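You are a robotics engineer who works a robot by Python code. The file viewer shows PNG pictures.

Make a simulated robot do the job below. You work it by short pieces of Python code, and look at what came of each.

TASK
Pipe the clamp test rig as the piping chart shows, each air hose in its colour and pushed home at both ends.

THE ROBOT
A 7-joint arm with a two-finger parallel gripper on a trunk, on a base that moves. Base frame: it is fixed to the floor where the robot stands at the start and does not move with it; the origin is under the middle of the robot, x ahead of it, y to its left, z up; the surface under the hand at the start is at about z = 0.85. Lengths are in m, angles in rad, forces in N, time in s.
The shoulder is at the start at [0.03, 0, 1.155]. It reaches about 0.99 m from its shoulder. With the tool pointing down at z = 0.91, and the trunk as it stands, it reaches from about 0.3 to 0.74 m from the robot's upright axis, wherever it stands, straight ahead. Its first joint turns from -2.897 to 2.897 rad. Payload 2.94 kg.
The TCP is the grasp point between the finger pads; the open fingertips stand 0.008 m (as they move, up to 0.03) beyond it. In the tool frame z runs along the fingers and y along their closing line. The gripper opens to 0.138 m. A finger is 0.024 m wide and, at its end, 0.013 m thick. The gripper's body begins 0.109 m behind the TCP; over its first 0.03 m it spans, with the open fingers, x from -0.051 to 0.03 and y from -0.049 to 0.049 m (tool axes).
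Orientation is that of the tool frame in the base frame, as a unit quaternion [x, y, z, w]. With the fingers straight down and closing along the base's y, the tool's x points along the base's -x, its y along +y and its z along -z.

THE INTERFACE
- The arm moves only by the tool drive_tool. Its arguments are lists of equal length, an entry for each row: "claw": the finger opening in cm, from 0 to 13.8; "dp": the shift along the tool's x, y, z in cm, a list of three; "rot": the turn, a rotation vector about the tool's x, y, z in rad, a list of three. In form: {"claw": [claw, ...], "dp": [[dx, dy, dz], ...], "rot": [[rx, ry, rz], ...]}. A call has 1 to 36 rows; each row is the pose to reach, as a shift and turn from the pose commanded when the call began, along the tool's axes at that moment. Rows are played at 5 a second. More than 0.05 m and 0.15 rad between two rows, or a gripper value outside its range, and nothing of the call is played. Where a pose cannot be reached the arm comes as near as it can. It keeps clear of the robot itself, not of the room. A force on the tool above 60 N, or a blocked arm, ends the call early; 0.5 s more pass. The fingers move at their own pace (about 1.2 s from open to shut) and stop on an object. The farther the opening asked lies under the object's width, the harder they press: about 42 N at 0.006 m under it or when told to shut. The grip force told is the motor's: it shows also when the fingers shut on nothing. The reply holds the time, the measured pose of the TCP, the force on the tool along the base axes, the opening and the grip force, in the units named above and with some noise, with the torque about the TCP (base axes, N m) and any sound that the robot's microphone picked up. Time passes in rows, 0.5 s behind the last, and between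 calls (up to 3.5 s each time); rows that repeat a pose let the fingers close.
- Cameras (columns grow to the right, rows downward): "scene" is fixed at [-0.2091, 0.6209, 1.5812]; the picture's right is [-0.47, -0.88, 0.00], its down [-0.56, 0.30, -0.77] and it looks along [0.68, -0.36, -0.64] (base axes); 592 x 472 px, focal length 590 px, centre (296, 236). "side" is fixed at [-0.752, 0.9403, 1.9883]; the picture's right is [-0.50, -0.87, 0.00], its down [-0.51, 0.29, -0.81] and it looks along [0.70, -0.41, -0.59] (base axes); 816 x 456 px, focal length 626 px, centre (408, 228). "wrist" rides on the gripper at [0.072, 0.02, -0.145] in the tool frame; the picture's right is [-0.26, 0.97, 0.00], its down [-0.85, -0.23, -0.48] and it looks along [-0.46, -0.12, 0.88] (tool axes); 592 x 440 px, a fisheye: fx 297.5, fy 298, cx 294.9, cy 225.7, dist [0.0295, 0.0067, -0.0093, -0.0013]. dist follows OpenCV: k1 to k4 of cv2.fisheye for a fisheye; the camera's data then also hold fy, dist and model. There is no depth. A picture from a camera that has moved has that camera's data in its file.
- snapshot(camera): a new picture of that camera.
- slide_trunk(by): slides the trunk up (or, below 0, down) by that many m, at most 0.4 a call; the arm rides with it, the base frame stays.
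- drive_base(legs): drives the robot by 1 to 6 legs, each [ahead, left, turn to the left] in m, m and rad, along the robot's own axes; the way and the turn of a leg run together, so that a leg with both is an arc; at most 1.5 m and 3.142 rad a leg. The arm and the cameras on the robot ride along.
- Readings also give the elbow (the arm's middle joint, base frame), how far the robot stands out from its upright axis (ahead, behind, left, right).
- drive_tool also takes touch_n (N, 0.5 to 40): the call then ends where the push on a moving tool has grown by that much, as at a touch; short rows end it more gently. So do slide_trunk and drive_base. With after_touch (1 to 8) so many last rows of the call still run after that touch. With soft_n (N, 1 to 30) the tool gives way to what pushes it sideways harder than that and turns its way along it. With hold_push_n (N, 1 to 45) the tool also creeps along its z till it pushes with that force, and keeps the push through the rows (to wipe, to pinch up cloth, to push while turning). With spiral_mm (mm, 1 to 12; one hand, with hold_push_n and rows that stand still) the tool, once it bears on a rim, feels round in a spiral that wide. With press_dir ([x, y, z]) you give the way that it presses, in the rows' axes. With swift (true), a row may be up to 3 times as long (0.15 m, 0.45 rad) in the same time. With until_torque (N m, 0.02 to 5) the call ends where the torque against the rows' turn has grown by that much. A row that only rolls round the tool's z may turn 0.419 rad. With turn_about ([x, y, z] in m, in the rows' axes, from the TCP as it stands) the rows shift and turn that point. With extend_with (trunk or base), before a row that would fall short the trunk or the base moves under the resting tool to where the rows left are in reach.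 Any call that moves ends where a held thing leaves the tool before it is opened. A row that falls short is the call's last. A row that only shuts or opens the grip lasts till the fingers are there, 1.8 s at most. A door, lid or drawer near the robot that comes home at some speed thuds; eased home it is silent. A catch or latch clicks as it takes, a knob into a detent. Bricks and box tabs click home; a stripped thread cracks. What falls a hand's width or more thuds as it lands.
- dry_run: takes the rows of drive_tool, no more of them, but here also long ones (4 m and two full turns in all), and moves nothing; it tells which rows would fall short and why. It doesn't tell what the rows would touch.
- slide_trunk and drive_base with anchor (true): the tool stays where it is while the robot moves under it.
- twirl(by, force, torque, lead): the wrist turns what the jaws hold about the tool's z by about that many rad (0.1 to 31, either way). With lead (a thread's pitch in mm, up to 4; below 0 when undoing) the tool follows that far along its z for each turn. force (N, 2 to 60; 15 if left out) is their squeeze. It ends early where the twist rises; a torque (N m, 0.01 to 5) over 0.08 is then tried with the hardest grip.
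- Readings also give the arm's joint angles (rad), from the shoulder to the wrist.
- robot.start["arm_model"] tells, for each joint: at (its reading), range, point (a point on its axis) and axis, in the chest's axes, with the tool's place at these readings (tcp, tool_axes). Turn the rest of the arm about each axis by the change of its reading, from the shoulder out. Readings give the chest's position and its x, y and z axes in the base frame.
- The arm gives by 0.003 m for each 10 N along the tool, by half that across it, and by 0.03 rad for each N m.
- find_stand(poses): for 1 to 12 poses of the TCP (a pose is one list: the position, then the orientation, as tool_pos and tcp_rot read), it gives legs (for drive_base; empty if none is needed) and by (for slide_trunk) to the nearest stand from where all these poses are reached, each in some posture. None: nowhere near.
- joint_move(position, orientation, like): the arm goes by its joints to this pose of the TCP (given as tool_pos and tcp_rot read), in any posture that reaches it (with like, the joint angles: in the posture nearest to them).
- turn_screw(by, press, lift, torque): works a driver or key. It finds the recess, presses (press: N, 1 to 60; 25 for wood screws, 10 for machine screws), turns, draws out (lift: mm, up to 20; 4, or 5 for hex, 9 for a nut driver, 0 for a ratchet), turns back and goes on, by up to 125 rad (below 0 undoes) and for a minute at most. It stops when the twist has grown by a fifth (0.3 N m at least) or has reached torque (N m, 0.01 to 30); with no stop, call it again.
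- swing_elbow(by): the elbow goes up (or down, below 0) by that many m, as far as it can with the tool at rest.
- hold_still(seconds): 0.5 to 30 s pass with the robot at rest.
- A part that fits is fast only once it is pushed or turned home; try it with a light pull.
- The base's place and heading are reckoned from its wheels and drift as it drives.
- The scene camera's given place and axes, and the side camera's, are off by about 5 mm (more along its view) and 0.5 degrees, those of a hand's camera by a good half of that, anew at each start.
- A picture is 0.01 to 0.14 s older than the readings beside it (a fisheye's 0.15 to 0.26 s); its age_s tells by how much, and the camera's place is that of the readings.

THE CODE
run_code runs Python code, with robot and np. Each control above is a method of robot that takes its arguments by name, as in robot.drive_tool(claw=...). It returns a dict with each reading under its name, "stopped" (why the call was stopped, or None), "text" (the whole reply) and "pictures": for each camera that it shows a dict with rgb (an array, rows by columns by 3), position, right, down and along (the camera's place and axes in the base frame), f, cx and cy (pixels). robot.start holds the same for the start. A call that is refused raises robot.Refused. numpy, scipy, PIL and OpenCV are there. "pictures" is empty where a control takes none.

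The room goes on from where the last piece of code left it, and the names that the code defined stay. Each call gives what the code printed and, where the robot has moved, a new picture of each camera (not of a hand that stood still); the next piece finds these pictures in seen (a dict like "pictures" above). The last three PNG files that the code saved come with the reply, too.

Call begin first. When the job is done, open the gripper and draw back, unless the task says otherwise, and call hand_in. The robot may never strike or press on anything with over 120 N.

Request:
begin()

```text
The code runs in /workdir/runs/start0.
t: 0.0
tool_pos: [0.4326, 0.0317, 1.1325]
tcp_rot: [0.001, 1.0, 0.0, 0.0]
contact_force: [-0.3, 0.2, -0.9]
torque: [0.0, 0.03, 0.0]
width: 0.138
grasp_force: 0.0
joint angles: [-0.176, 0.093, -0.106, 1.881, 0.01, 1.168, 0.066]
elbow: [0.0959, 0.0085, 1.5109]
trunk travel left (down, up): [-0.375, 0.079]
robot x, y, heading: [0.0016, -0.0008, -0.003]
stands out: [0.483, 0.283, 0.283, 0.283]
chest position: [-0.0004, 0.0003, 1.1543]
chest axes: [[1.0, 0.0, 0.0], [0.0, 1.0, 0.0], [0.0, 0.0, 1.0]]
at 0 s; pictures: scene, wrist, side
```

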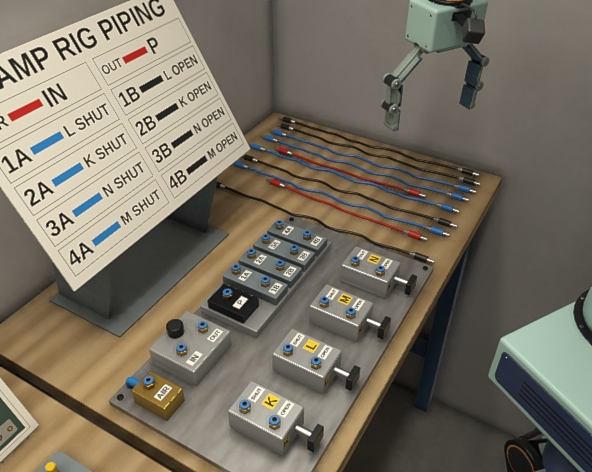

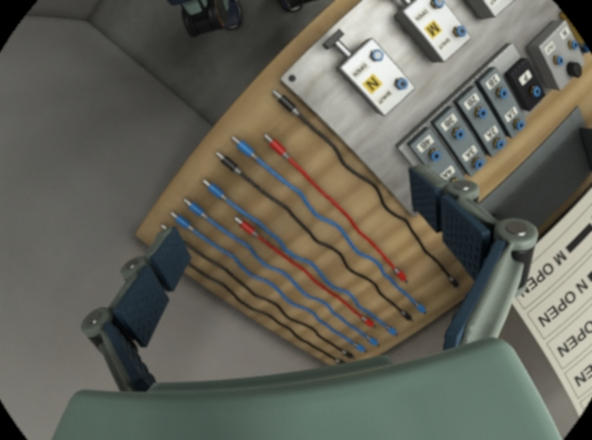

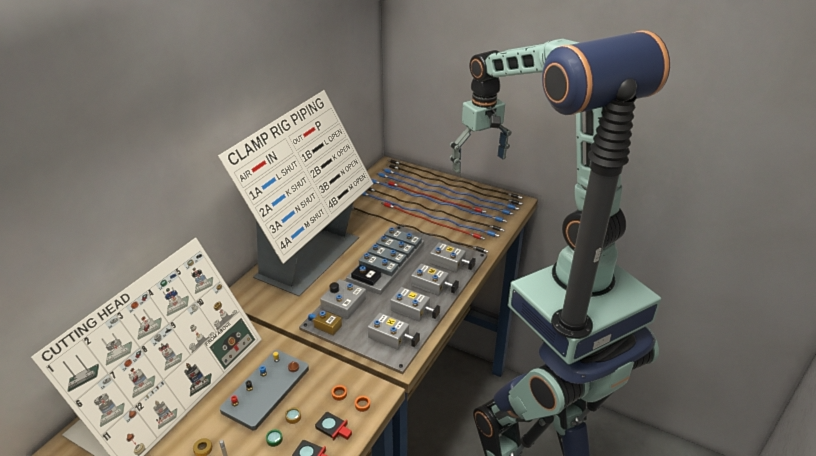

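```python
import cv2, json
from PIL import Image
print(robot.start.keys())
for k,v in robot.start.items():
    if k!='pictures': print(k, v)
P=robot.start['pictures']
for k,v in P.items():
    print(k,{a:(b if a!='rgb' else b.shape) for a,b in v.items()})
def save(img,name,box=None,s=3):
    if box is not None:
        x0,y0,x1,y1=box
        img=img[y0:y1,x0:x1]
    img=cv2.resize(img,None,fx=s,fy=s,interpolation=cv2.INTER_CUBIC)
    Image.fromarray(img).save(name)
save(P['scene']['rgb'],'a.png',None,2.5)
save(P['side']['rgb'],'b.png',(200,70,560,400),4)
save(P['wrist']['rgb'],'c.png',None,2.5)
```

```text
dict_keys(['stopped', 'text', 't', 'tool_pos', 'tcp_rot', 'contact_force', 'torque', 'width', 'grasp_force', 'joint angles', 'elbow', 'trunk travel left (down, up)', 'robot x, y, heading', 'stands out', 'chest position', 'chest axes', 'pictures', 'arm_model'])
stopped None
text t: 0.0
tool_pos: [0.4326, 0.0317, 1.1325]
tcp_rot: [0.001, 1.0, 0.0, 0.0]
contact_force: [-0.3, 0.2, -0.9]
torque: [0.0, 0.03, 0.0]
width: 0.138
grasp_force: 0.0
joint angles: [-0.176, 0.093, -0.106, 1.881, 0.01, 1.168, 0.066]
elbow: [0.0959, 0.0085, 1.5109]
trunk travel left (down, up): [-0.375, 0.079]
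robot x, y, heading: [0.0016, -0.0008, -0.003]
stands out: [0.483, 0.283, 0.283, 0.283]
chest position: [-0.0004, 0.0003, 1.1543]
chest axes: [[1.0, 0.0, 0.0], [0.0, 1.0, 0.0], [0.0, 0.0, 1.0]]
t 0.0
tool_pos [0.4326, 0.0317, 1.1325]
tcp_rot [0.001, 1.0, 0.0, 0.0]
contact_force [-0.3, 0.2, -0.9]
torque [0.0, 0.03, 0.0]
width 0.138
grasp_force 0.0
joint angles [-0.176, 0.093, -0.106, 1.881, 0.01, 1.168, 0.066]
elbow [0.0959, 0.0085, 1.5109]
trunk travel left (down, up) [-0.375, 0.079]
robot x, y, heading [0.0016, -0.0008, -0.003]
stands out [0.483, 0.283, 0.283, 0.283]
chest position [-0.0004, 0.0003, 1.1543]
chest axes [[1.0, 0.0, 0.0], [0.0, 1.0, 0.0], [0.0, 0.0, 1.0]]
arm_model {'at': [-0.17663, 0.09338, -0.10716, 1.88077, 0.011, 1.16815, 0.06562], 'range': [[-2.86234, 2.86234], [-1.46608, 2.05949], [-2.56563, 2.56563], [0.03491, 2.56563], [-2.86234, 2.86234], [-2.00713, 2.00713], [-3.00197, 3.00197]], 'point': [[0.03, 0.0, -0.14], [0.03, 0.0, 0.0], [0.0399, 0.0018, 0.1075], [0.097, 0.0082, 0.3553], [0.2132, 0.0163, 0.3428], [0.4317, 0.0306, 0.2495], [0.4317, 0.0306, 0.1795]], 'axis': [[0.0, 0.0, -1.0], [-0.1758, 0.9844, 0.0], [0.0918, 0.0164, 0.9956], [-0.0699, 0.9975, -0.01], [0.918, 0.0604, -0.392], [-0.0656, 0.9978, 0.0001], [-0.0001, 0.0001, -1.0]], 'slides': [False, False, False, False, False, False, False], 'tcp': [0.4316, 0.0307, -0.0225], 'tool_axes': [[-1.0, 0.0, 0.0001], [0.0, 1.0, 0.0001], [-0.0001, 0.0001, -1.0]]}
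scene {'position': array([-0.2091,  0.6209,  1.5812]), 'right': array([-0.4703, -0.8825,  0.    ]), 'down': array([-0.5641,  0.3006, -0.769 ]), 'along': array([ 0.6787, -0.3617, -0.6392]), 'f': 590.5, 'cx': 296.0, 'cy': 236.0, 'age_s': 0.072, 'rgb': (472, 592, 3)}
wrist {'position': array([0.3597, 0.0498, 1.2777]), 'right': array([0.2614, 0.9653, 0.0031]), 'down': array([ 0.8485, -0.2313,  0.476 ]), 'along': array([ 0.4601, -0.1218, -0.8794]), 'f': 297.5, 'cx': 294.9, 'cy': 225.7, 'fy': 298.0, 'dist': array([ 0.0295,  0.0067, -0.0093, -0.0013]), 'model': 'fisheye', 'age_s': 0.218, 'rgb': (440, 592, 3)}
side {'position': array([-0.752 ,  0.9403,  1.9883]), 'right': array([-0.5012, -0.8653,  0.    ]), 'down': array([-0.5078,  0.2941, -0.8097]), 'along': array([ 0.7007, -0.4058, -0.5868]), 'f': 626.4, 'cx': 408.0, 'cy': 228.0, 'age_s': 0.102, 'rgb': (456, 816, 3)}
at 0 s; pictures: a.png, b.png, c.png
```

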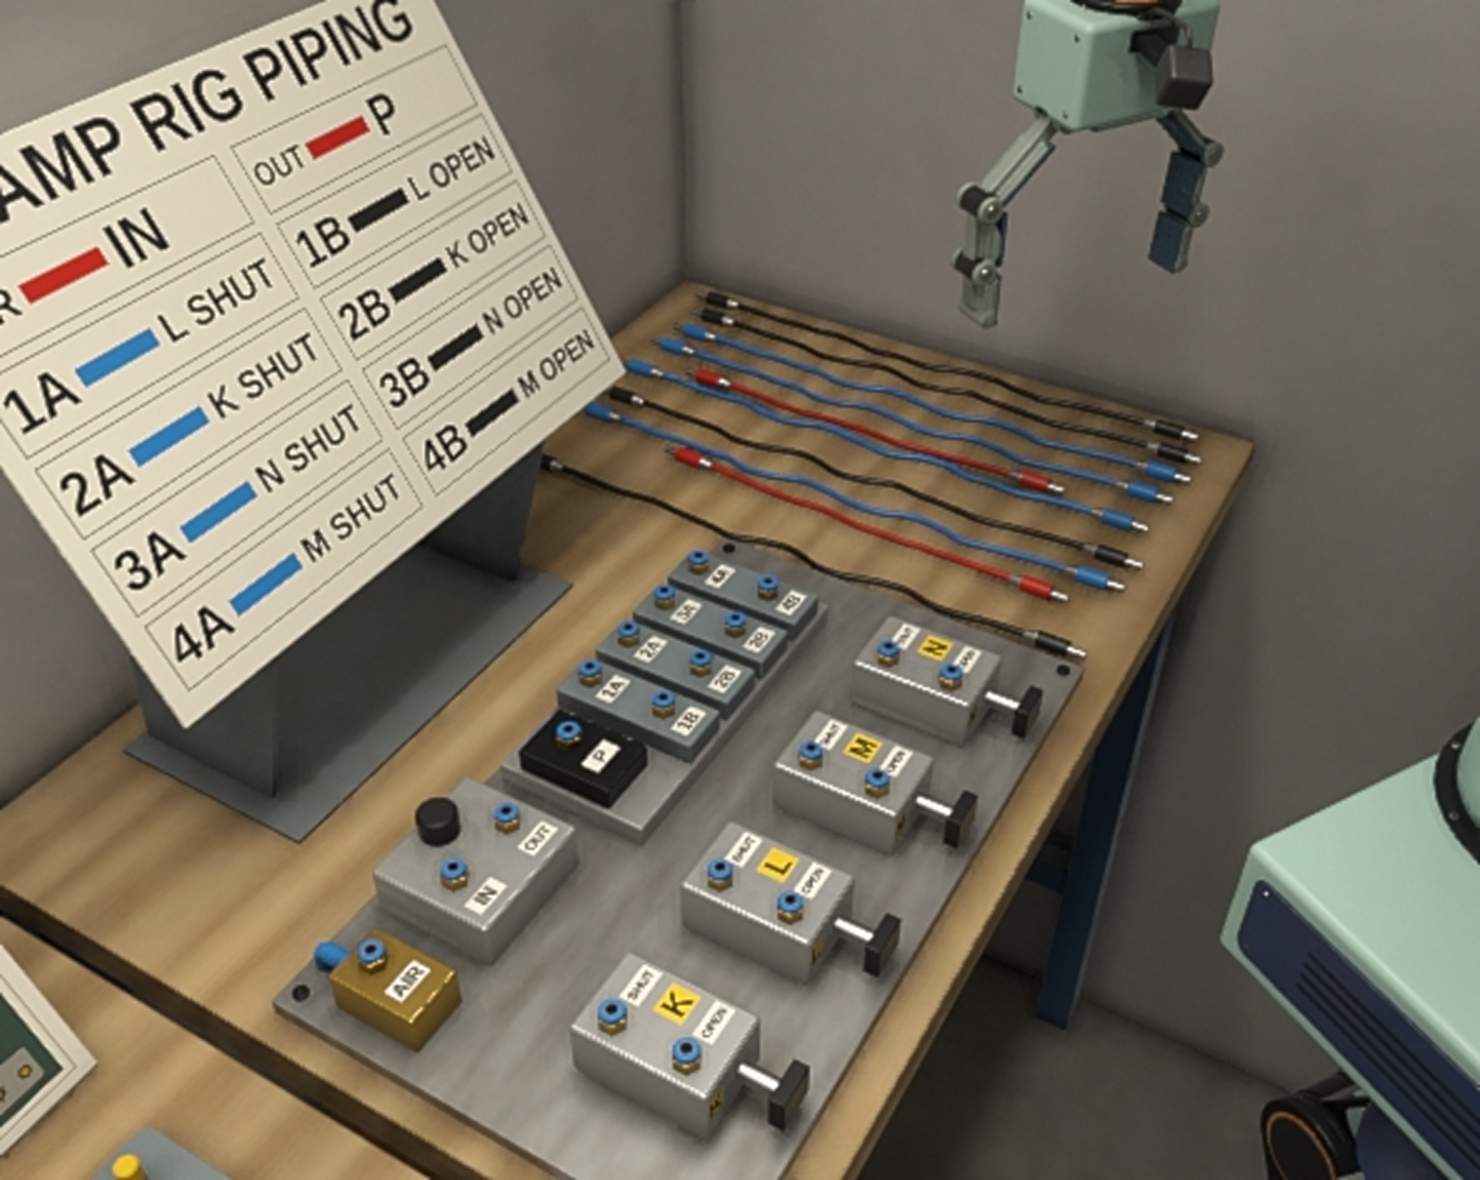

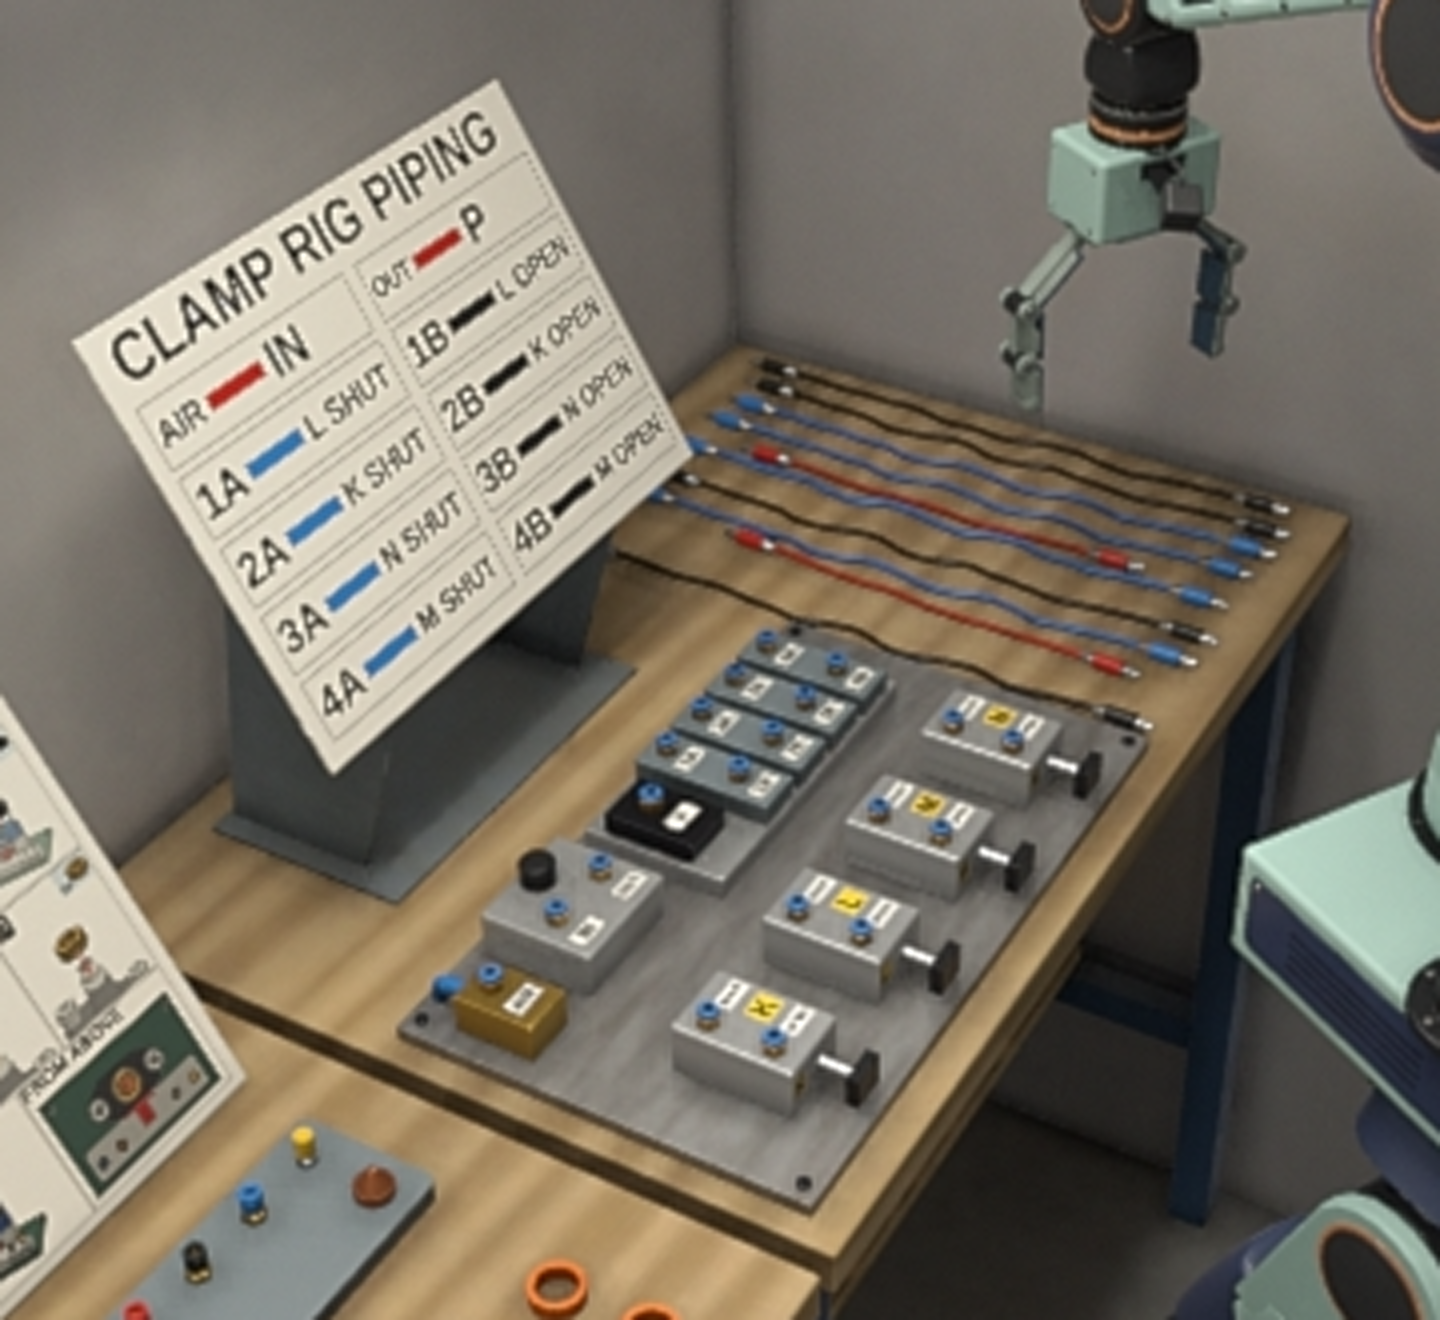

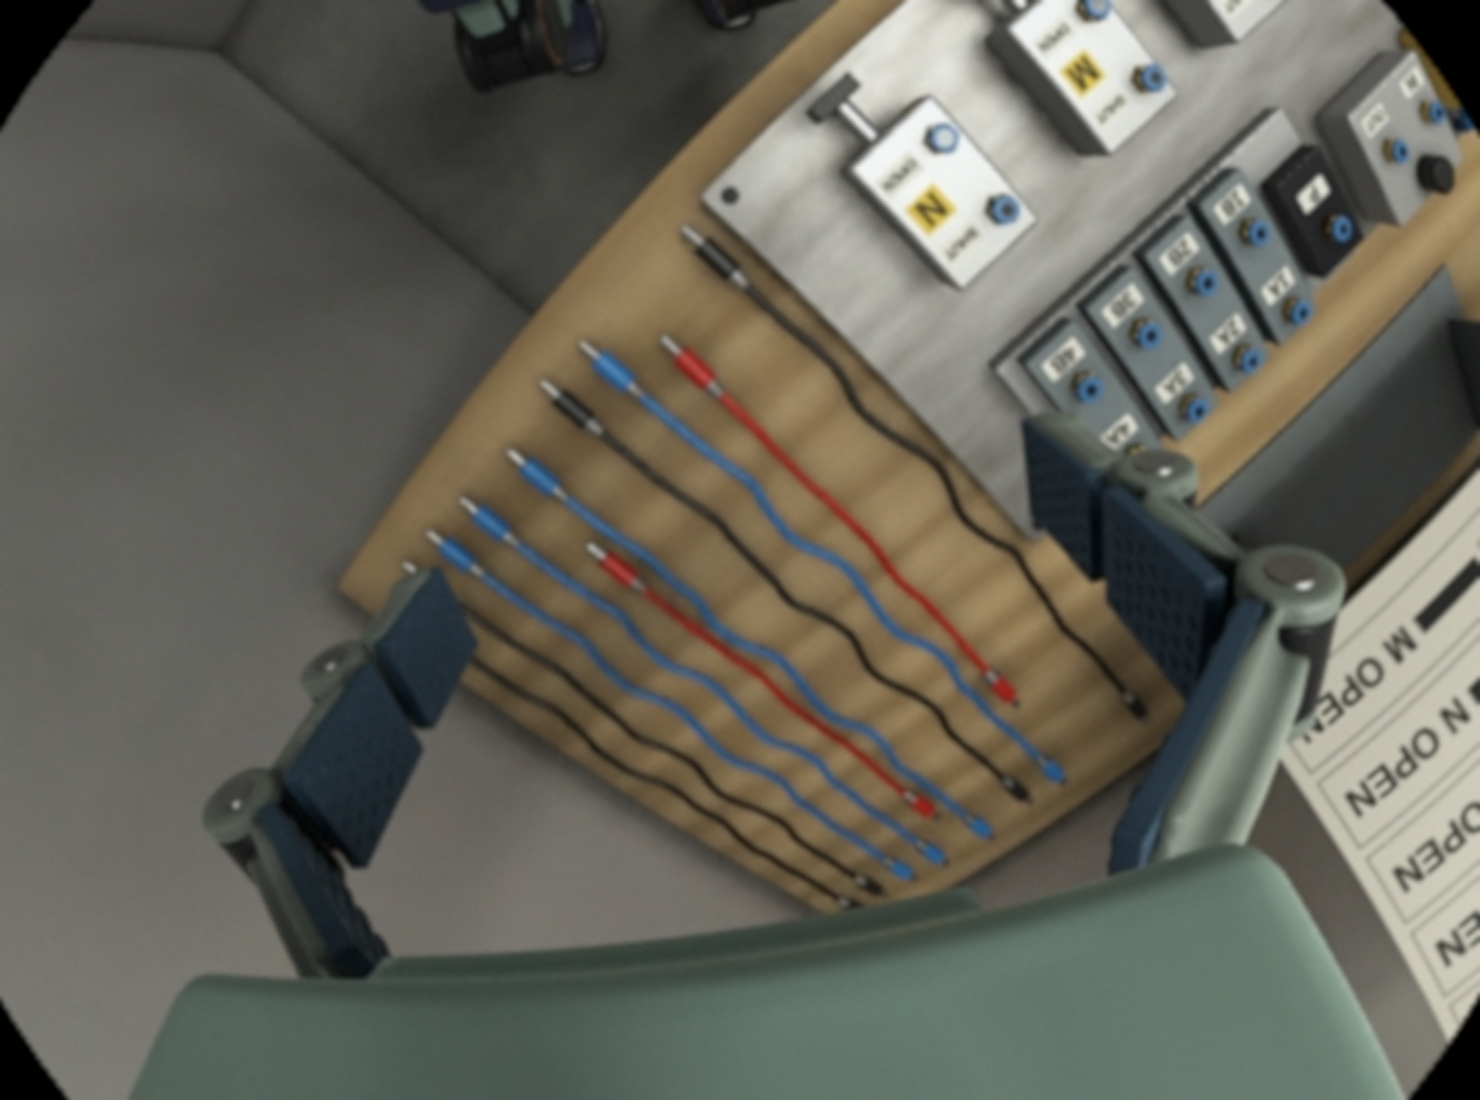

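```python
lib = r'''
import numpy as np, cv2
from PIL import Image, ImageDraw
from scipy.spatial.transform import Rotation as Rot
from scipy.optimize import least_squares
np.set_printoptions(precision=4,suppress=True,linewidth=160)
def unit(v):
    v=np.array(v,float); return v/np.linalg.norm(v)
def camR(c):
    M=np.stack([c['right'],c['down'],c['along']],1)
    u,s,vt=np.linalg.svd(M); return u@vt
def proj(c,X):
    X=np.atleast_2d(np.array(X,float))
    p=(X-c['position'])@camR(c)
    if c.get('model')=='fisheye':
        r=np.hypot(p[:,0],p[:,1]); th=np.arctan2(r,p[:,2]); k=c['dist']
        td=th*(1+k[0]*th**2+k[1]*th**4+k[2]*th**6+k[3]*th**8)
        s=td/np.maximum(r,1e-12)
        o=np.stack([c['f']*p[:,0]*s+c['cx'],c['fy']*p[:,1]*s+c['cy']],1)
    else:
        o=np.stack([c['f']*p[:,0]/p[:,2]+c['cx'],c['f']*p[:,1]/p[:,2]+c['cy']],1)
    return o if len(o)>1 else o[0]
def ray(c,uv):
    u,v=uv
    if c.get('model')=='fisheye':
        x=(u-c['cx'])/c['f']; y=(v-c['cy'])/c['fy']; td=np.hypot(x,y); k=c['dist']; th=td
        for i in range(20):
            th=td/(1+k[0]*th**2+k[1]*th**4+k[2]*th**6+k[3]*th**8)
        s=np.sin(th)/max(td,1e-12)
        d=np.array([x*s,y*s,np.cos(th)])
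    else:
        d=unit([(u-c['cx'])/c['f'],(v-c['cy'])/c['f'],1])
    return camR(c)@d
def onz(c,uv,z):
    d=ray(c,uv); return c['position']+d*(z-c['position'][2])/d[2]
def tri(obs):
    A=np.zeros((3,3)); b=np.zeros(3)
    for c,uv in obs:
        d=ray(c,uv); M=np.eye(3)-np.outer(d,d); A+=M; b+=M@c['position']
    X=np.linalg.solve(A,b)
    return X,[float(np.round(np.linalg.norm(proj(c,X)-np.array(uv)),1)) for c,uv in obs]
def save(img,name,box=None,s=3):
    if box is not None:
        x0,y0,x1,y1=box
        img=img[y0:y1,x0:x1]
    img=cv2.resize(img,None,fx=s,fy=s,interpolation=cv2.INTER_CUBIC)
    Image.fromarray(img).save(name)
'''
open('lib1.py','w').write(lib); exec(lib)
S=P['scene'];W=P['wrist'];D=P['side']
def s_(x,y): return ((x+.5)/2.5-.5,(y+.5)/2.5-.5)
def d_(x,y): return ((x+.5)/4-.5+200,(y+.5)/4-.5+70)
pts={'Nopen':((951,671),(943,138)),'Nshut':((888,649),(1006,210)),'Mshut':((810,749),(1153,77)),'4B':((767,583),(1090,390)),'3B':((735,620),(1149,336)),'1A':((590,669),(1300,314)),'P':((568,731),(1342,231)),'OUT':((507,813),(1400,152)),
'screw':((1062,670),(730,195)),'tablecorner':((1253,443),(338,588)),'blk1tip':((1085,654),(684,230)),'red1tip':((1067,598),(664,340)),'red1far':((686,456),(1004,690)),'blue4far':((691,330),(902,870))}
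for k,(a,b) in pts.items():
    print(k,*tri([(S,s_(*a)),(W,s_(*b))]))
for k,a in {'tc':(1253,443),'tc2':(690,281),'tc3':(0,885),'tc4':(840,1175)}.items(): print(k,onz(S,s_(*a),0.85))
for k,a in {'tc':(1350,515),'tc2':(745,345),'tc3':(838,1255)}.items(): print(k,onz(D,d_(*a),0.85))
for k,a,b in [('chartLR',(625,372),(693,455)),('chartLL',(183,727),(333,775))]:
    print(k,*tri([(S,s_(*a)),(D,d_(*b))]))
```

```text
Nopen [0.3587 0.1554 0.9114] [2.5, 3.5]
Nshut [0.3988 0.18   0.9094] [2.2, 3.0]
Mshut [0.341  0.2749 0.911 ] [2.3, 2.9]
4B [0.5043 0.2159 0.9037] [2.1, 2.8]
3B [0.4798 0.2555 0.9037] [1.9, 2.4]
1A [0.4822 0.3657 0.9036] [1.4, 1.6]
P [0.4341 0.4022 0.9051] [1.2, 1.3]
OUT [0.3869 0.4621 0.9053] [1.2, 1.2]
screw [0.3636 0.0501 0.8632] [2.8, 3.7]
tablecorner [ 0.523  -0.2807  0.8609] [2.9, 3.3]
blk1tip [0.3749 0.0204 0.8572] [2.4, 3.1]
red1tip [ 0.4321 -0.0079  0.8567] [2.5, 3.2]
red1far [0.7502 0.1607 0.8458] [2.1, 2.3]
blue4far [0.9556 0.0539 0.8372] [2.0, 2.1]
tc [ 0.5347 -0.2869  0.85  ]
tc2 [1.0353 0.0174 0.85  ]
tc3 [0.5311 0.751  0.85  ]
tc4 [0.1193 0.3868 0.85  ]
tc [ 0.5375 -0.3009  0.85  ]
tc2 [ 1.0396 -0.0032  0.85  ]
tc3 [0.0773 0.457  0.85  ]
chartLR [0.5104 0.3167 1.1117] [2.1, 1.2]
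chartLL [0.3889 0.6205 1.0534] [0.1, 0.1]
at 0 s; pictures: none, as the robot has not moved
```

```python
lib = r'''
ANG=np.radians(31.3)
O=np.array([0.535,-0.29,0.0])
RT=Rot.from_euler('z',ANG).as_matrix()
def T2B(p): return O+RT@np.array(p,float)
def B2T(p): return (np.array(p,float)-O)@RT
class St: pass
st=St(); st.r=robot.start; st.claw=13.8
def upd(r):
    if 'tool_pos' in r: st.r=r
    return r
def pose():
    return np.array(st.r['tool_pos'],float),Rot.from_quat(st.r['tcp_rot']).as_matrix()
R0=np.diag([-1.,1,-1])
def ori(yaw=0,tilt=0,roll=0):
    # table frame. yaw (deg) about up; tilt>0: fingers point away (+u after yaw); returns base-frame matrix
    return RT@Rot.from_euler('z',yaw,degrees=True).as_matrix()@Rot.from_euler('x',roll,degrees=True).as_matrix()@Rot.from_euler('y',-tilt,degrees=True).as_matrix()@R0
def brief(r=None):
    r=r or st.r
    p=np.array(r['tool_pos']); R=Rot.from_quat(r['tcp_rot']).as_matrix()
    print('t',r['t'],'T',B2T(p),'zT',(RT.T@R[:,2]).round(3),'F_T',(RT.T@np.array(r['contact_force'])).round(1),'w',r['width'],'g',r['grasp_force'],'q',r['joint angles'],'STOP' if r['stopped'] else '',r['stopped'] or '')
    extra=[l for l in r['text'].split('\n') if l.split(':')[0] not in ('t','tool_pos','tcp_rot','contact_force','torque','width','grasp_force','joint angles','elbow','trunk travel left (down, up)','robot x, y, heading','stands out','chest position','chest axes')]
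    if extra: print('   >>',' | '.join(extra))
def mkrows(way,step=0.03,astep=0.12,start=None):
    p0,Ra=start or pose(); out=[]; pp,Rp=p0,Ra
    for p,R in way:
        rv=Rot.from_matrix(Rp.T@R).as_rotvec()
        n=max(1,int(np.ceil(max(np.linalg.norm(p-pp)/step,np.linalg.norm(rv)/astep))))
        for i in range(1,n+1):
            out.append((pp+(p-pp)*i/n,Rp@Rot.from_rotvec(rv*i/n).as_matrix()))
        pp,Rp=p,R
    return out
def rel(rows,p0,Ra):
    return [list(map(float,Ra.T@(p-p0)*100)) for p,R in rows],[list(map(float,Rot.from_matrix(Ra.T@R).as_rotvec())) for p,R in rows]
def play(rows,claw=None,**kw):
    if claw is not None: st.claw=claw
    p0,Ra=pose()
    while rows:
        ch=rows[:30]; rows=rows[30:]
        dp,rot=rel(ch,p0,Ra)
        r=upd(robot.drive_tool(claw=[st.claw]*len(ch),dp=dp,rot=rot,**kw))
        if r['stopped']: return r
        p0,Ra=ch[-1]
    return r
def go(p,R=None,claw=None,step=0.03,astep=0.12,fix=0,quiet=False,**kw):
    if R is None: R=pose()[1]
    r=play(mkrows([(np.array(p,float),R)],step,astep),claw,**kw)
    for i in range(fix):
        if r['stopped']: break
        pm,Rm=pose()
        if np.linalg.norm(pm-p)<0.0004 and np.linalg.norm(Rot.from_matrix(Rm.T@R).as_rotvec())<0.004: break
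        r=play(mkrows([(np.array(p,float),R)],step,astep),claw,**kw)
    if not quiet: brief(r)
    return r
def dry(way):
    p0,Ra=pose(); dp,rot=rel(way,p0,Ra)
    r=robot.dry_run(claw=[st.claw]*len(way),dp=dp,rot=rot)
    print(r['text']); return r
def snap(c):
    return robot.snapshot(camera=c)['pictures'][c]
'''
open('lib2.py','w').write(lib); exec(lib)
for k,a in {'base1':(125,750),'base2':(300,840),'base3':(572,585)}.items(): print(k,B2T(onz(S,s_(*a),0.853)))
print(B2T(pose()[0]))
r=go(T2B([0.08,0.36,1.13]),ori(0,0))
print(r['text'])
V1=r['pictures']['wrist']
r=go(T2B([0.10,0.42,1.15]),ori(35,25))
V2=r['pictures']['wrist']
save(V1['rgb'],'a.png',None,2.5);save(V2['rgb'],'b.png',None,2.5)
```

```text
base1 [0.5591 0.7719 0.853 ]
base2 [0.3997 0.7704 0.853 ]
base3 [0.4001 0.4718 0.853 ]
[0.0796 0.3281 1.1325]
t 1.5 T [0.077  0.3605 1.1301] zT [ 0.001 -0.002 -1.   ] F_T [ 0.4  0.2 -0.4] w 0.138 g 0.0 q [-0.195, 0.056, -0.045, 1.934, 0.0, 1.15, -0.401]  
   >> joints allow a turn about the tool's z of: [3.316, -2.618]
t: 1.5
tool_pos: [0.4135, 0.058, 1.1301]
tcp_rot: [-0.273, 0.962, -0.001, 0.001]
contact_force: [0.2, 0.4, -0.4]
torque: [0.0, 0.01, -0.02]
width: 0.138
grasp_force: 0.0
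joint angles: [-0.195, 0.056, -0.045, 1.934, 0.0, 1.15, -0.401]
elbow: [0.0834, 0.0096, 1.5124]
joints allow a turn about the tool's z of: [3.316, -2.618]
trunk travel left (down, up): [-0.375, 0.079]
robot x, y, heading: [0.0016, -0.0008, -0.003]
stands out: [0.469, 0.283, 0.283, 0.283]
chest position: [-0.0004, 0.0003, 1.1543]
chest axes: [[1.0, 0.0, 0.0], [0.0, 1.0, 0.0], [0.0, 0.0, 1.0]]
Traceback (most recent call last):
  File "code3", line 68, in <module>
    V1=r['pictures']['wrist']
       ~~~~~~~~~~~~~^^^^^^^^^
KeyError: 'wrist'
at 2 s; pictures: scene, wrist, side
```

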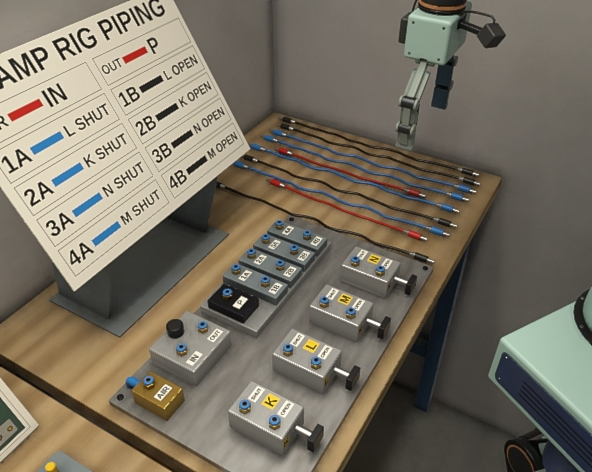

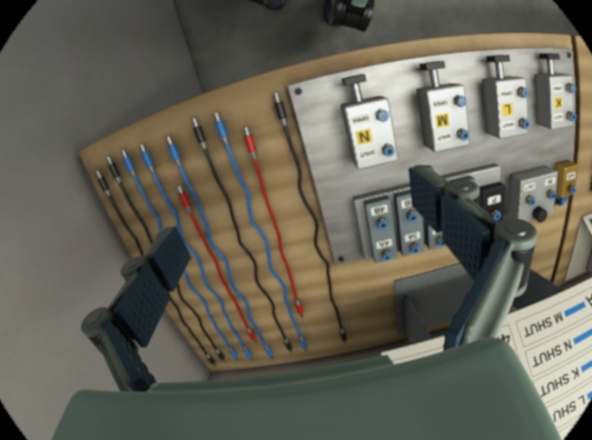

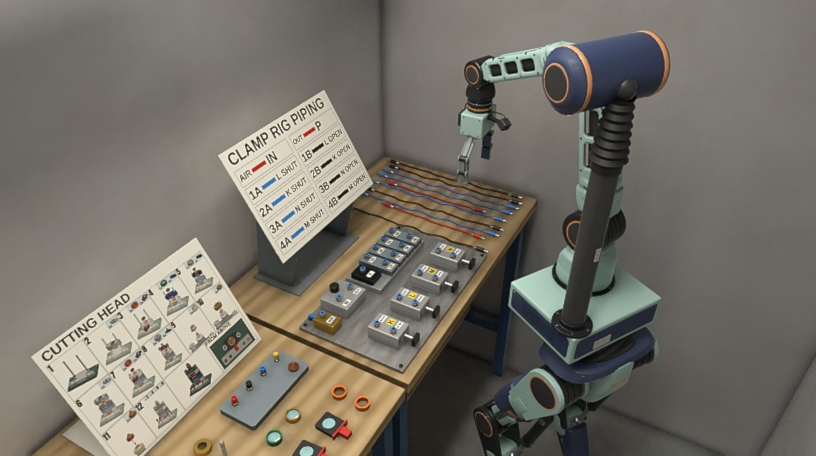

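```python
lib=r'''
def wsnap(wait=0.5):
    if wait: upd(robot.hold_still(seconds=wait))
    r=robot.snapshot(camera='wrist'); upd(r)
    c=dict(r['pictures']['wrist']); c['tp'],c['tR']=pose()
    return c
'''
open('lib3.py','w').write(lib); exec(lib)
V=[]
V.append(wsnap())
print(robot.snapshot(camera='wrist')['text'])
go(T2B([0.10,0.55,1.08]),ori(0,0)); V.append(wsnap())
go(T2B([0.12,0.75,1.08]),ori(0,0)); V.append(wsnap())
for i,n in enumerate('abc'): save(V[i]['rgb'],n+'.png',None,2.5)
```

```text
taken
t 3.9 T [0.102  0.5488 1.0806] zT [-0.004 -0.001 -1.   ] F_T [-1.   1.   0.4] w 0.138 g 0.0 q [-0.466, 0.103, 0.194, 2.03, -0.024, 1.016, 0.122]  
   >> joints allow a turn about the tool's z of: [2.793, -3.142]
t 6.1 T [0.1211 0.7495 1.0814] zT [ 0.  0. -1.] F_T [-0.3 -0.4  0.2] w 0.138 g 0.1 q [-0.796, 0.325, 0.351, 1.749, -0.126, 1.089, 0.642]  
   >> joints allow a turn about the tool's z of: [2.443, -4.363]
at 7 s; pictures: scene, wrist, side, a.png, b.png, c.png
```

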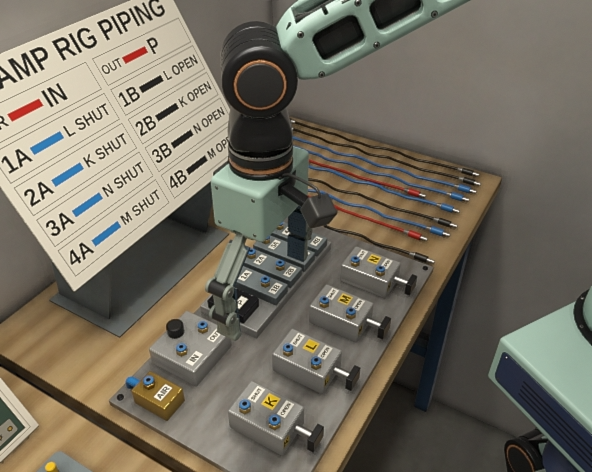

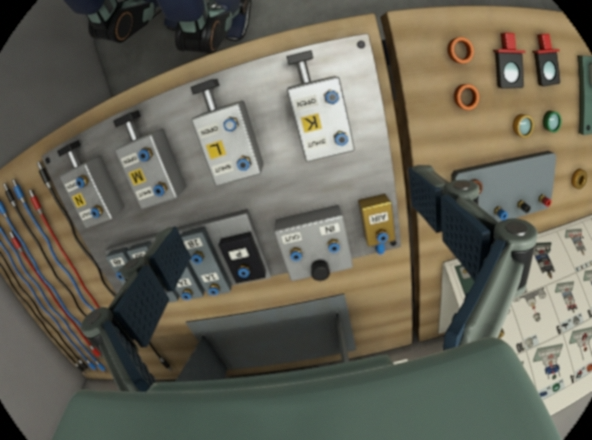

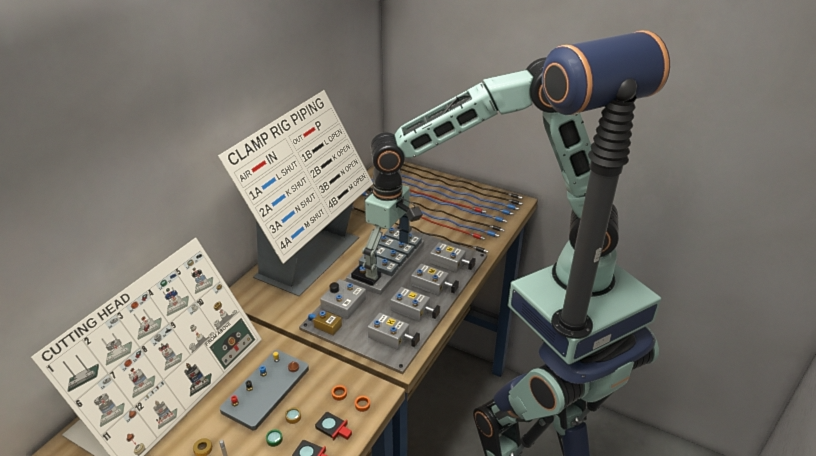

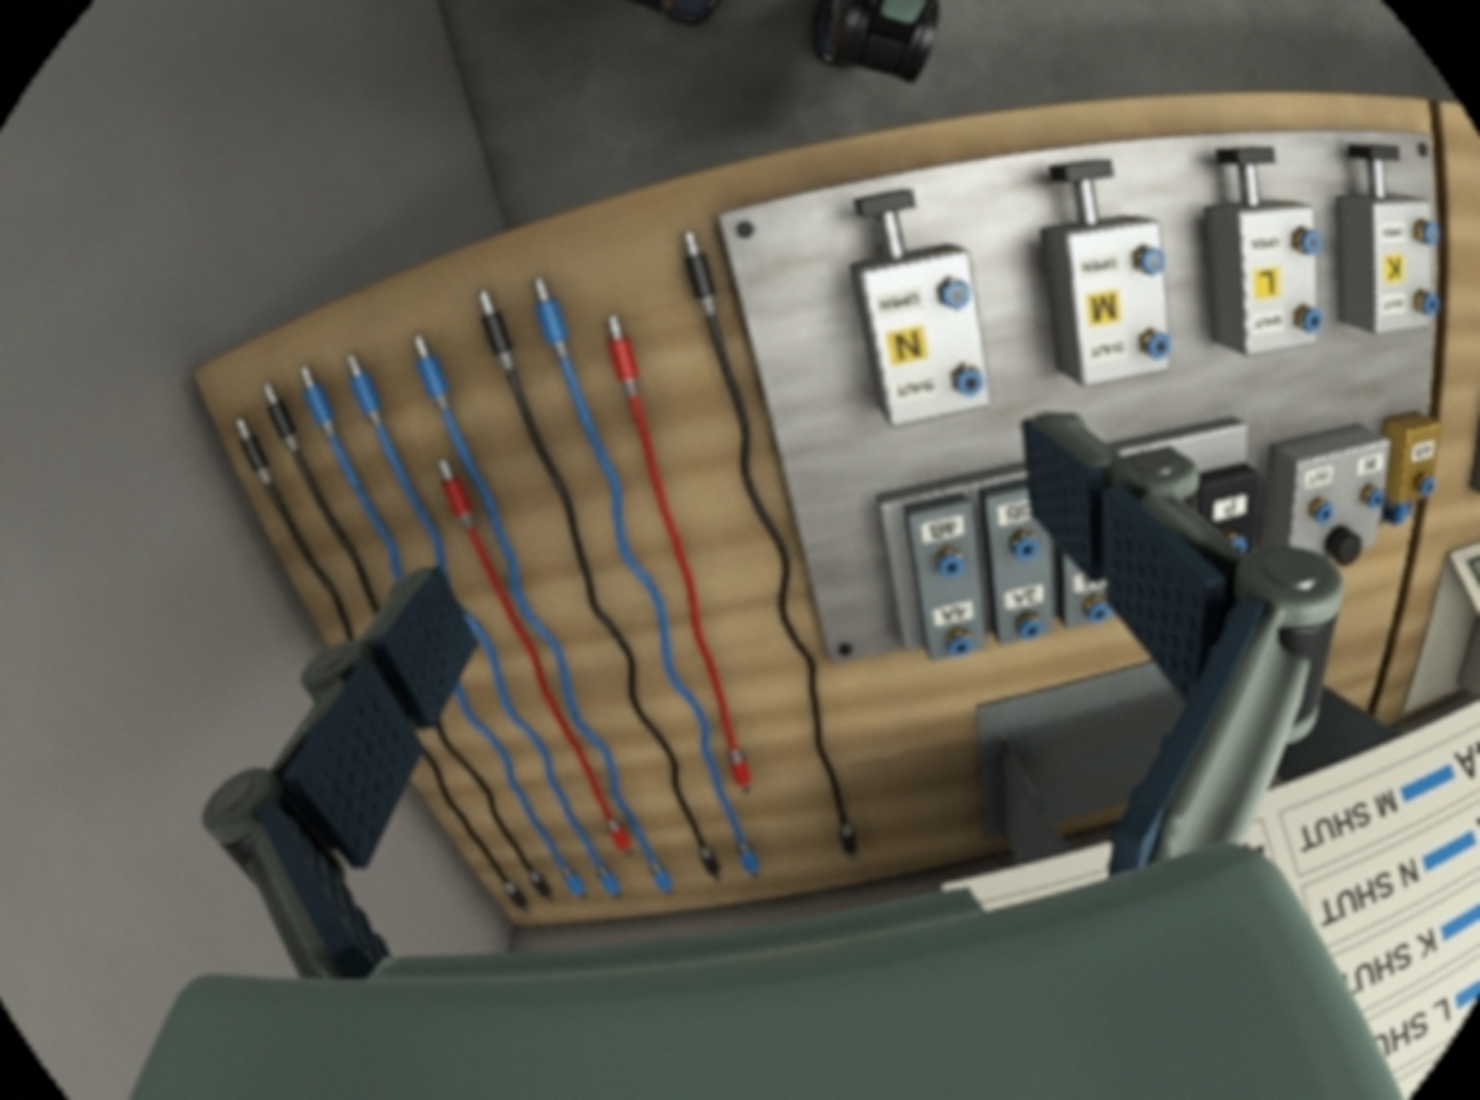

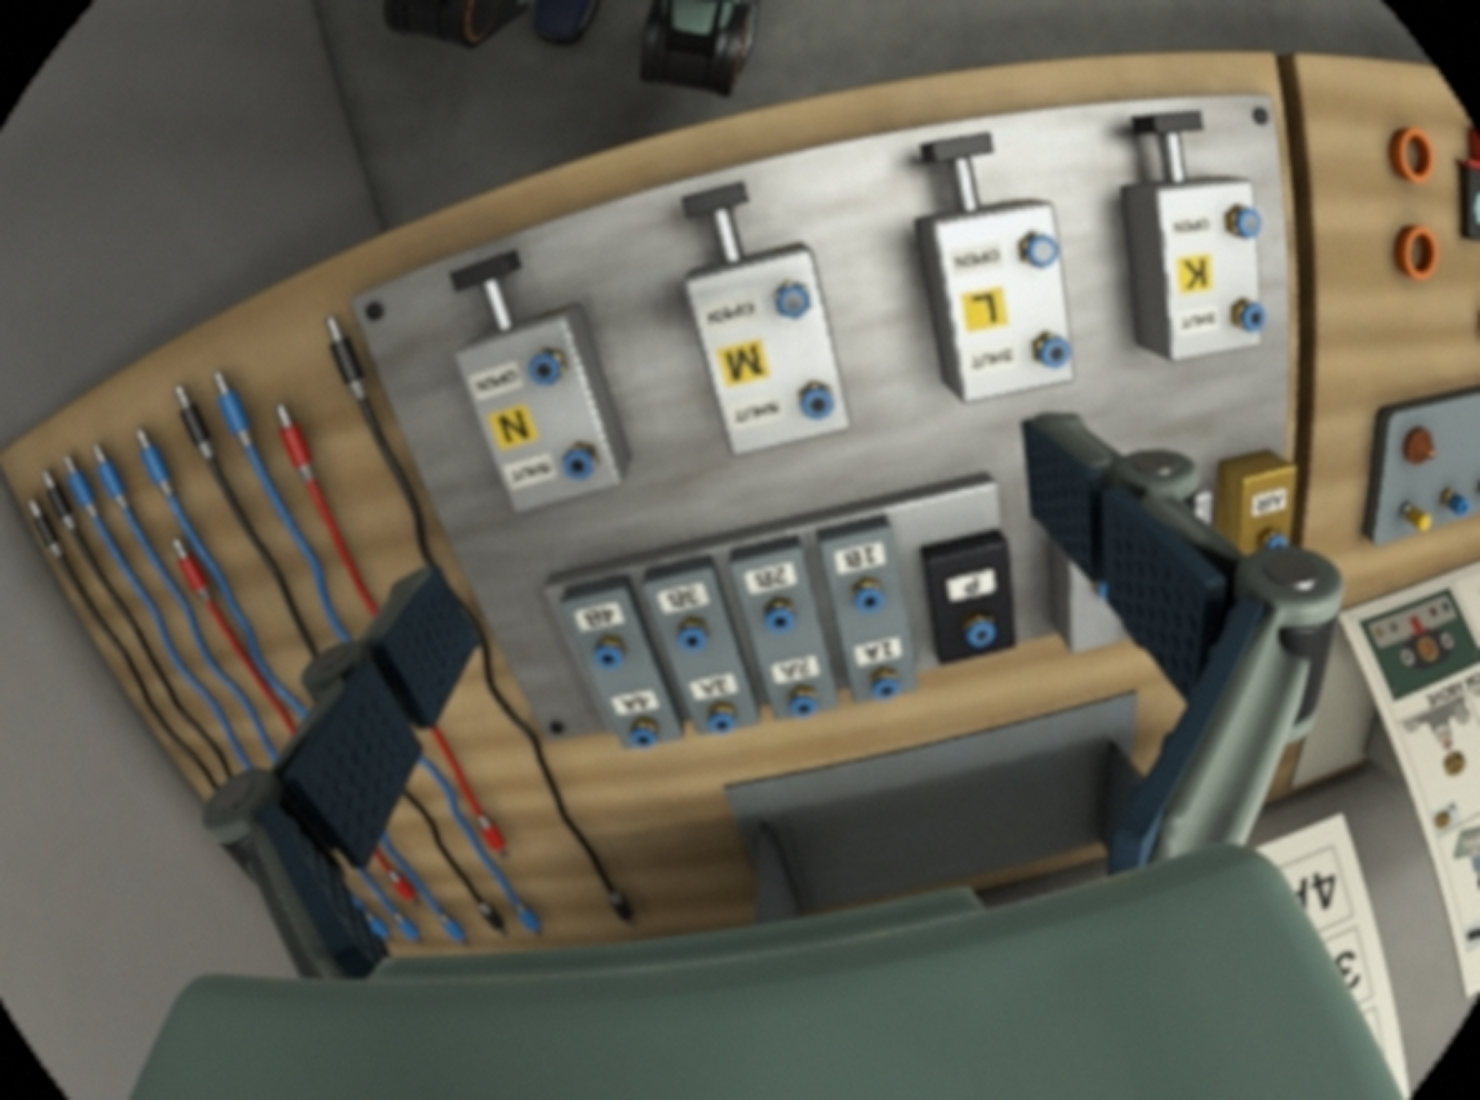

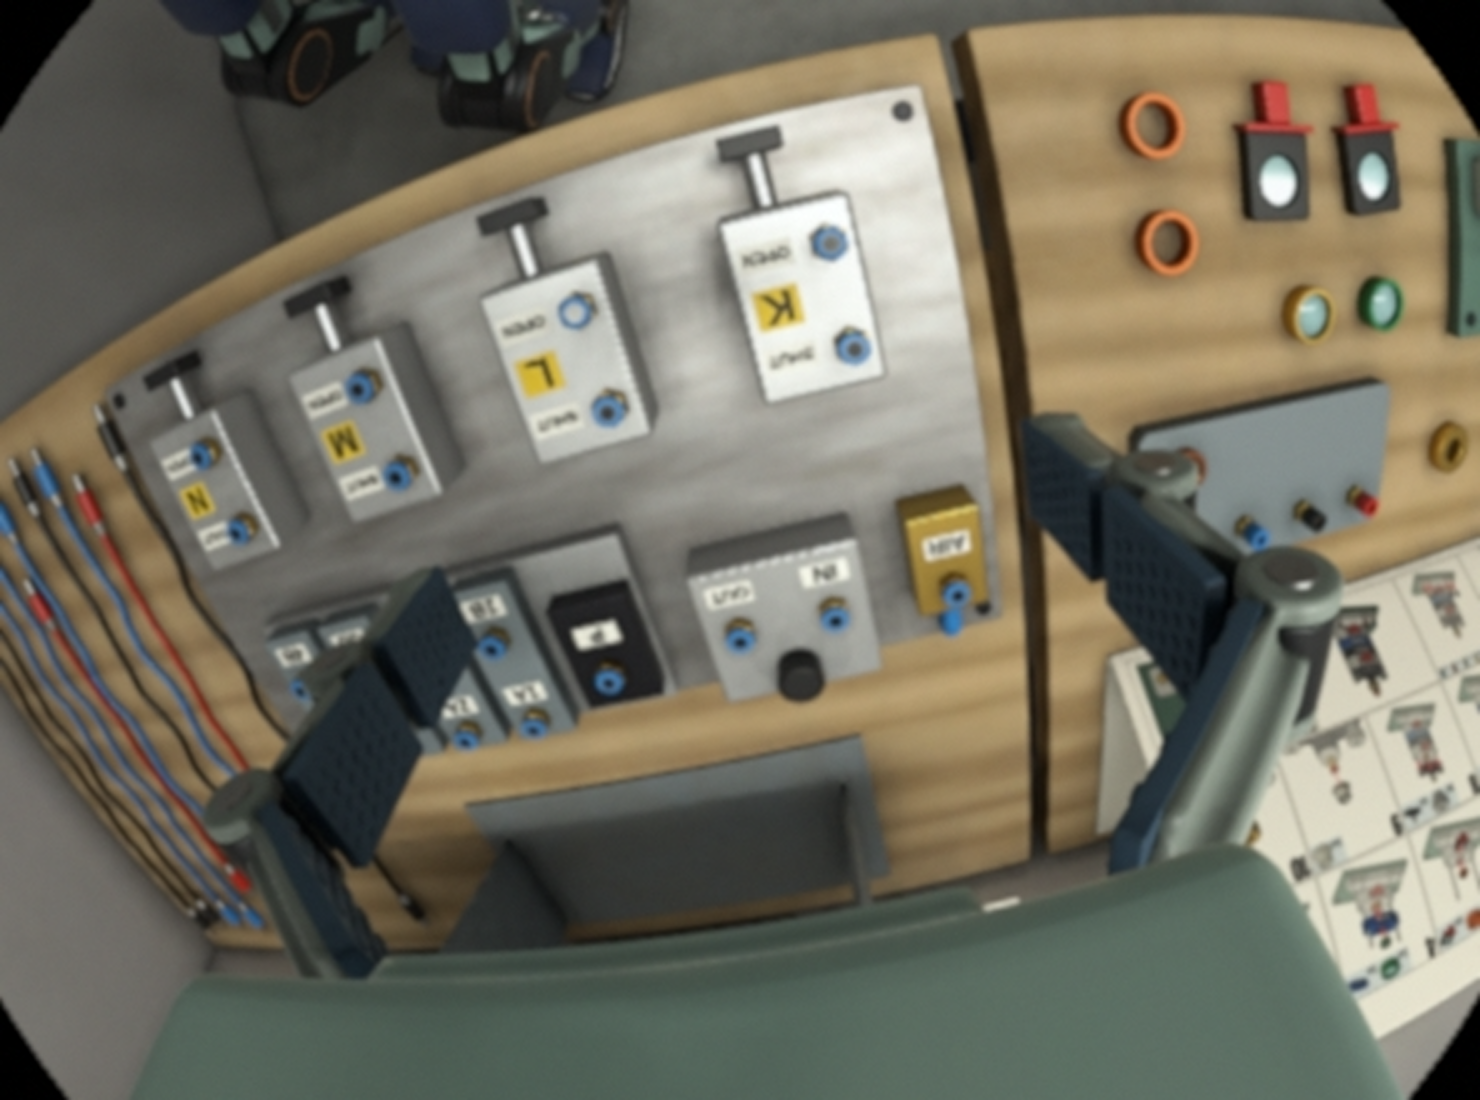

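```python
print('chartLL',[ (B2T(x),e) for x,e in [tri([(S,s_(183,727)),(V[1],s_(1342,815)),(D,d_(333,775))])]])
print('chartLR',[ (B2T(x),e) for x,e in [tri([(S,s_(625,372)),(V[0],s_(943,885)),(D,d_(693,455))])]])
# chart top corners from side cam at same v
def onv(c,uv,v):
    d=ray(c,uv)@RT; p=B2T(c['position']); return p+d*(v-p[1])/d[1]
obs={'No':{0:(955,294),1:(544,369),2:(202,455)},'Ns':{0:(968,383),1:(577,465),2:(237,534)},
'Mo':{0:(1152,261),1:(793,300),2:(358,389)},'Ms':{0:(1158,346),1:(817,402),2:(396,477)},
'Lo':{0:(1310,241),1:(1042,249),2:(574,312)},'Ls':{0:(1310,321),1:(1056,353),2:(608,411)},
'Ko':{1:(1246,221),2:(830,243)},'Ks':{1:(1253,318),2:(855,349)},
'4B':{0:(952,566),1:(608,657),2:(301,692)},'4A':{0:(961,647),1:(643,738)},'3B':{0:(1027,548),1:(692,637)},'3A':{0:(1030,630),1:(721,722)},
'2B':{1:(780,619)},'2A':{0:(1098,610),1:(804,706),2:(465,740)},'1B':{1:(870,600),2:(491,647)},'1A':{1:(886,688),2:(533,727)},
'P':{1:(981,633),2:(609,683)},'OUT':{0:(1324,512),2:(740,639)},'IN':{0:(1375,498),2:(835,618)},'AIR':{0:(1427,485),2:(956,595)}}
PT={}
for k,o in obs.items():
    if len(o)>1:
        X,e=tri([(V[i],s_(*uv)) for i,uv in o.items()])
    else:
        X,e=onz(V[1],s_(*o[1]),0.906),None
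    PT[k]=X
    print(k,B2T(X),e)
print('wall/floor', B2T(onz(V[0],s_(440,10),0)),B2T(onz(V[0],s_(508,225),0)),B2T(onz(W,s_(220,50),0)),B2T(onz(W,s_(525,310),0)),B2T(onz(W,s_(80,35),0)))
print('robot',B2T([0,0,0]))
print('tipsnear',[B2T(onz(V[0],s_(*a),0.856)) for a in [(689,233),(613,316),(540,279),(484,291),(420,336),(445,460),(352,356),(307,368),(269,384),(241,419)]])
print('tipsfar',[B2T(onz(V[0],s_(*a),0.856)) for a in [(852,856),(746,792),(756,876),(717,879),(670,893),(629,853),(618,897),(583,897),(550,899),(526,910)]])
```

```text
chartLL [(array([0.3813, 0.8262, 1.0162]), [5.1, 1.3, 2.5])]
chartLR [(array([0.3808, 0.4023, 1.0148]), [3.3, 2.1, 2.0])]
No [0.0756 0.4687 0.9126] [0.6, 1.2, 1.5]
Ns [0.1219 0.4677 0.9143] [0.4, 0.9, 1.0]
Mo [0.0763 0.5787 0.9144] [0.6, 0.9, 1.3]
Ms [0.1224 0.5782 0.9142] [0.7, 0.7, 1.1]
Lo [0.0771 0.6889 0.9136] [0.4, 0.8, 1.2]
Ls [0.1241 0.6887 0.9123] [0.7, 1.3, 1.7]
Ko [0.0781 0.7997 0.9109] [0.8, 0.9]
Ks [0.1252 0.7997 0.9118] [1.0, 1.1]
4B [0.2269 0.4451 0.9118] [0.3, 0.4, 0.5]
4A [0.2861 0.4444 0.9104] [0.1, 0.1]
3B [0.228  0.491  0.9098] [0.2, 0.3]
3A [0.2872 0.4898 0.9087] [0.2, 0.3]
2B [0.231  0.5366 0.906 ] None
2A [0.2848 0.5362 0.9103] [0.3, 1.1, 0.7]
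1B [0.2266 0.5831 0.9121] [1.2, 1.1]
1A [0.2843 0.5824 0.9112] [1.0, 0.9]
P [0.2643 0.6374 0.911 ] [0.4, 0.4]
OUT [0.257  0.7126 0.9085] [0.5, 0.6]
IN [0.2579 0.7628 0.9081] [0.4, 0.6]
AIR [0.2646 0.8275 0.9025] [0.0, 0.0]
wall/floor [-0.4607 -0.0107  0.    ] [-0.0565 -0.0102  0.    ] [-0.9199  0.0064  0.    ] [-0.1085 -0.0072  0.    ] [-1.3151 -0.1507  0.    ]
robot [-0.3065  0.5257  0.    ]
tipsnear [array([0.0197, 0.3461, 0.856 ]), array([0.0527, 0.292 , 0.856 ]), array([0.0197, 0.2585, 0.856 ]), array([0.0156, 0.2245, 0.856 ]), array([0.0272, 0.1764, 0.856 ]), array([0.1053, 0.1607, 0.856 ]), array([0.0231, 0.1275, 0.856 ]), array([0.0188, 0.0927, 0.856 ]), array([0.0181, 0.0595, 0.856 ]), array([0.0316, 0.0251, 0.856 ])]
tipsfar [array([0.5294, 0.3412, 0.856 ]), array([0.4247, 0.2725, 0.856 ]), array([0.5333, 0.2537, 0.856 ]), array([0.5288, 0.2188, 0.856 ]), array([0.5395, 0.1708, 0.856 ]), array([0.4756, 0.1543, 0.856 ]), array([0.5358, 0.1207, 0.856 ]), array([0.5299, 0.0874, 0.856 ]), array([0.5279, 0.0535, 0.856 ]), array([0.5418, 0.0206, 0.856 ])]
at 7 s; pictures: none, as the robot has not moved
```

```python
lib=r'''
AM=robot.start['arm_model']
def fk(q,chest=None):
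    chest=np.array(st.r['chest position']) if chest is None else chest
    Rr=np.eye(3); t=np.zeros(3); pts=[]
    for i in range(7):
        a=np.array(AM['axis'][i]); p=np.array(AM['point'][i])
        pts.append(Rr@p+t)
        Ri=Rot.from_rotvec(unit(a)*(q[i]-AM['at'][i])).as_matrix()
        t=Rr@(p-Ri@p)+t; Rr=Rr@Ri
    C=np.array(st.r['chest axes']).T
    return chest+C@(Rr@np.array(AM['tcp'])+t), C@Rr@np.array(AM['tool_axes']).T,[chest+C@x for x in pts]
'''
open('lib4.py','w').write(lib); exec(lib)
print(fk(st.r['joint angles'])[0],pose()[0])
for name,p,R in [('pick red',[0.09,0.29,0.875],ori(0,-45)),('pick far right',[0.06,0.06,0.875],ori(0,-45)),('pick left',[0.1,0.85,0.88],ori(0,-45)),('pick2',[0.2,0.25,0.875],ori(90,-45)),('AIR',[0.265,0.81,0.94],ori(80,45)),('No',[0.076,0.455,0.94],ori(90,45)),('Ko',[0.076,0.785,0.94],ori(90,45)),('Lo',[0.076,0.675,0.94],ori(90,45)),('4A',[0.285,0.43,0.94],ori(80,45)),('1A0',[0.27,0.58,0.94],ori(0,45))]:
    print('==',name); dry([(T2B(p),R)])
```

```text
[0.2494 0.4131 1.0811] [0.2493 0.413  1.0811]
== pick red
every row is in reach
== pick far right
every row is in reach
== pick left
every row is in reach
== pick2
every row is in reach
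== AIR
every row is in reach
== No
every row is in reach
== Ko
every row is in reach
== Lo
every row is in reach
== 4A
every row is in reach
== 1A0
every row is in reach
at 7 s; pictures: scene, wrist, side
```

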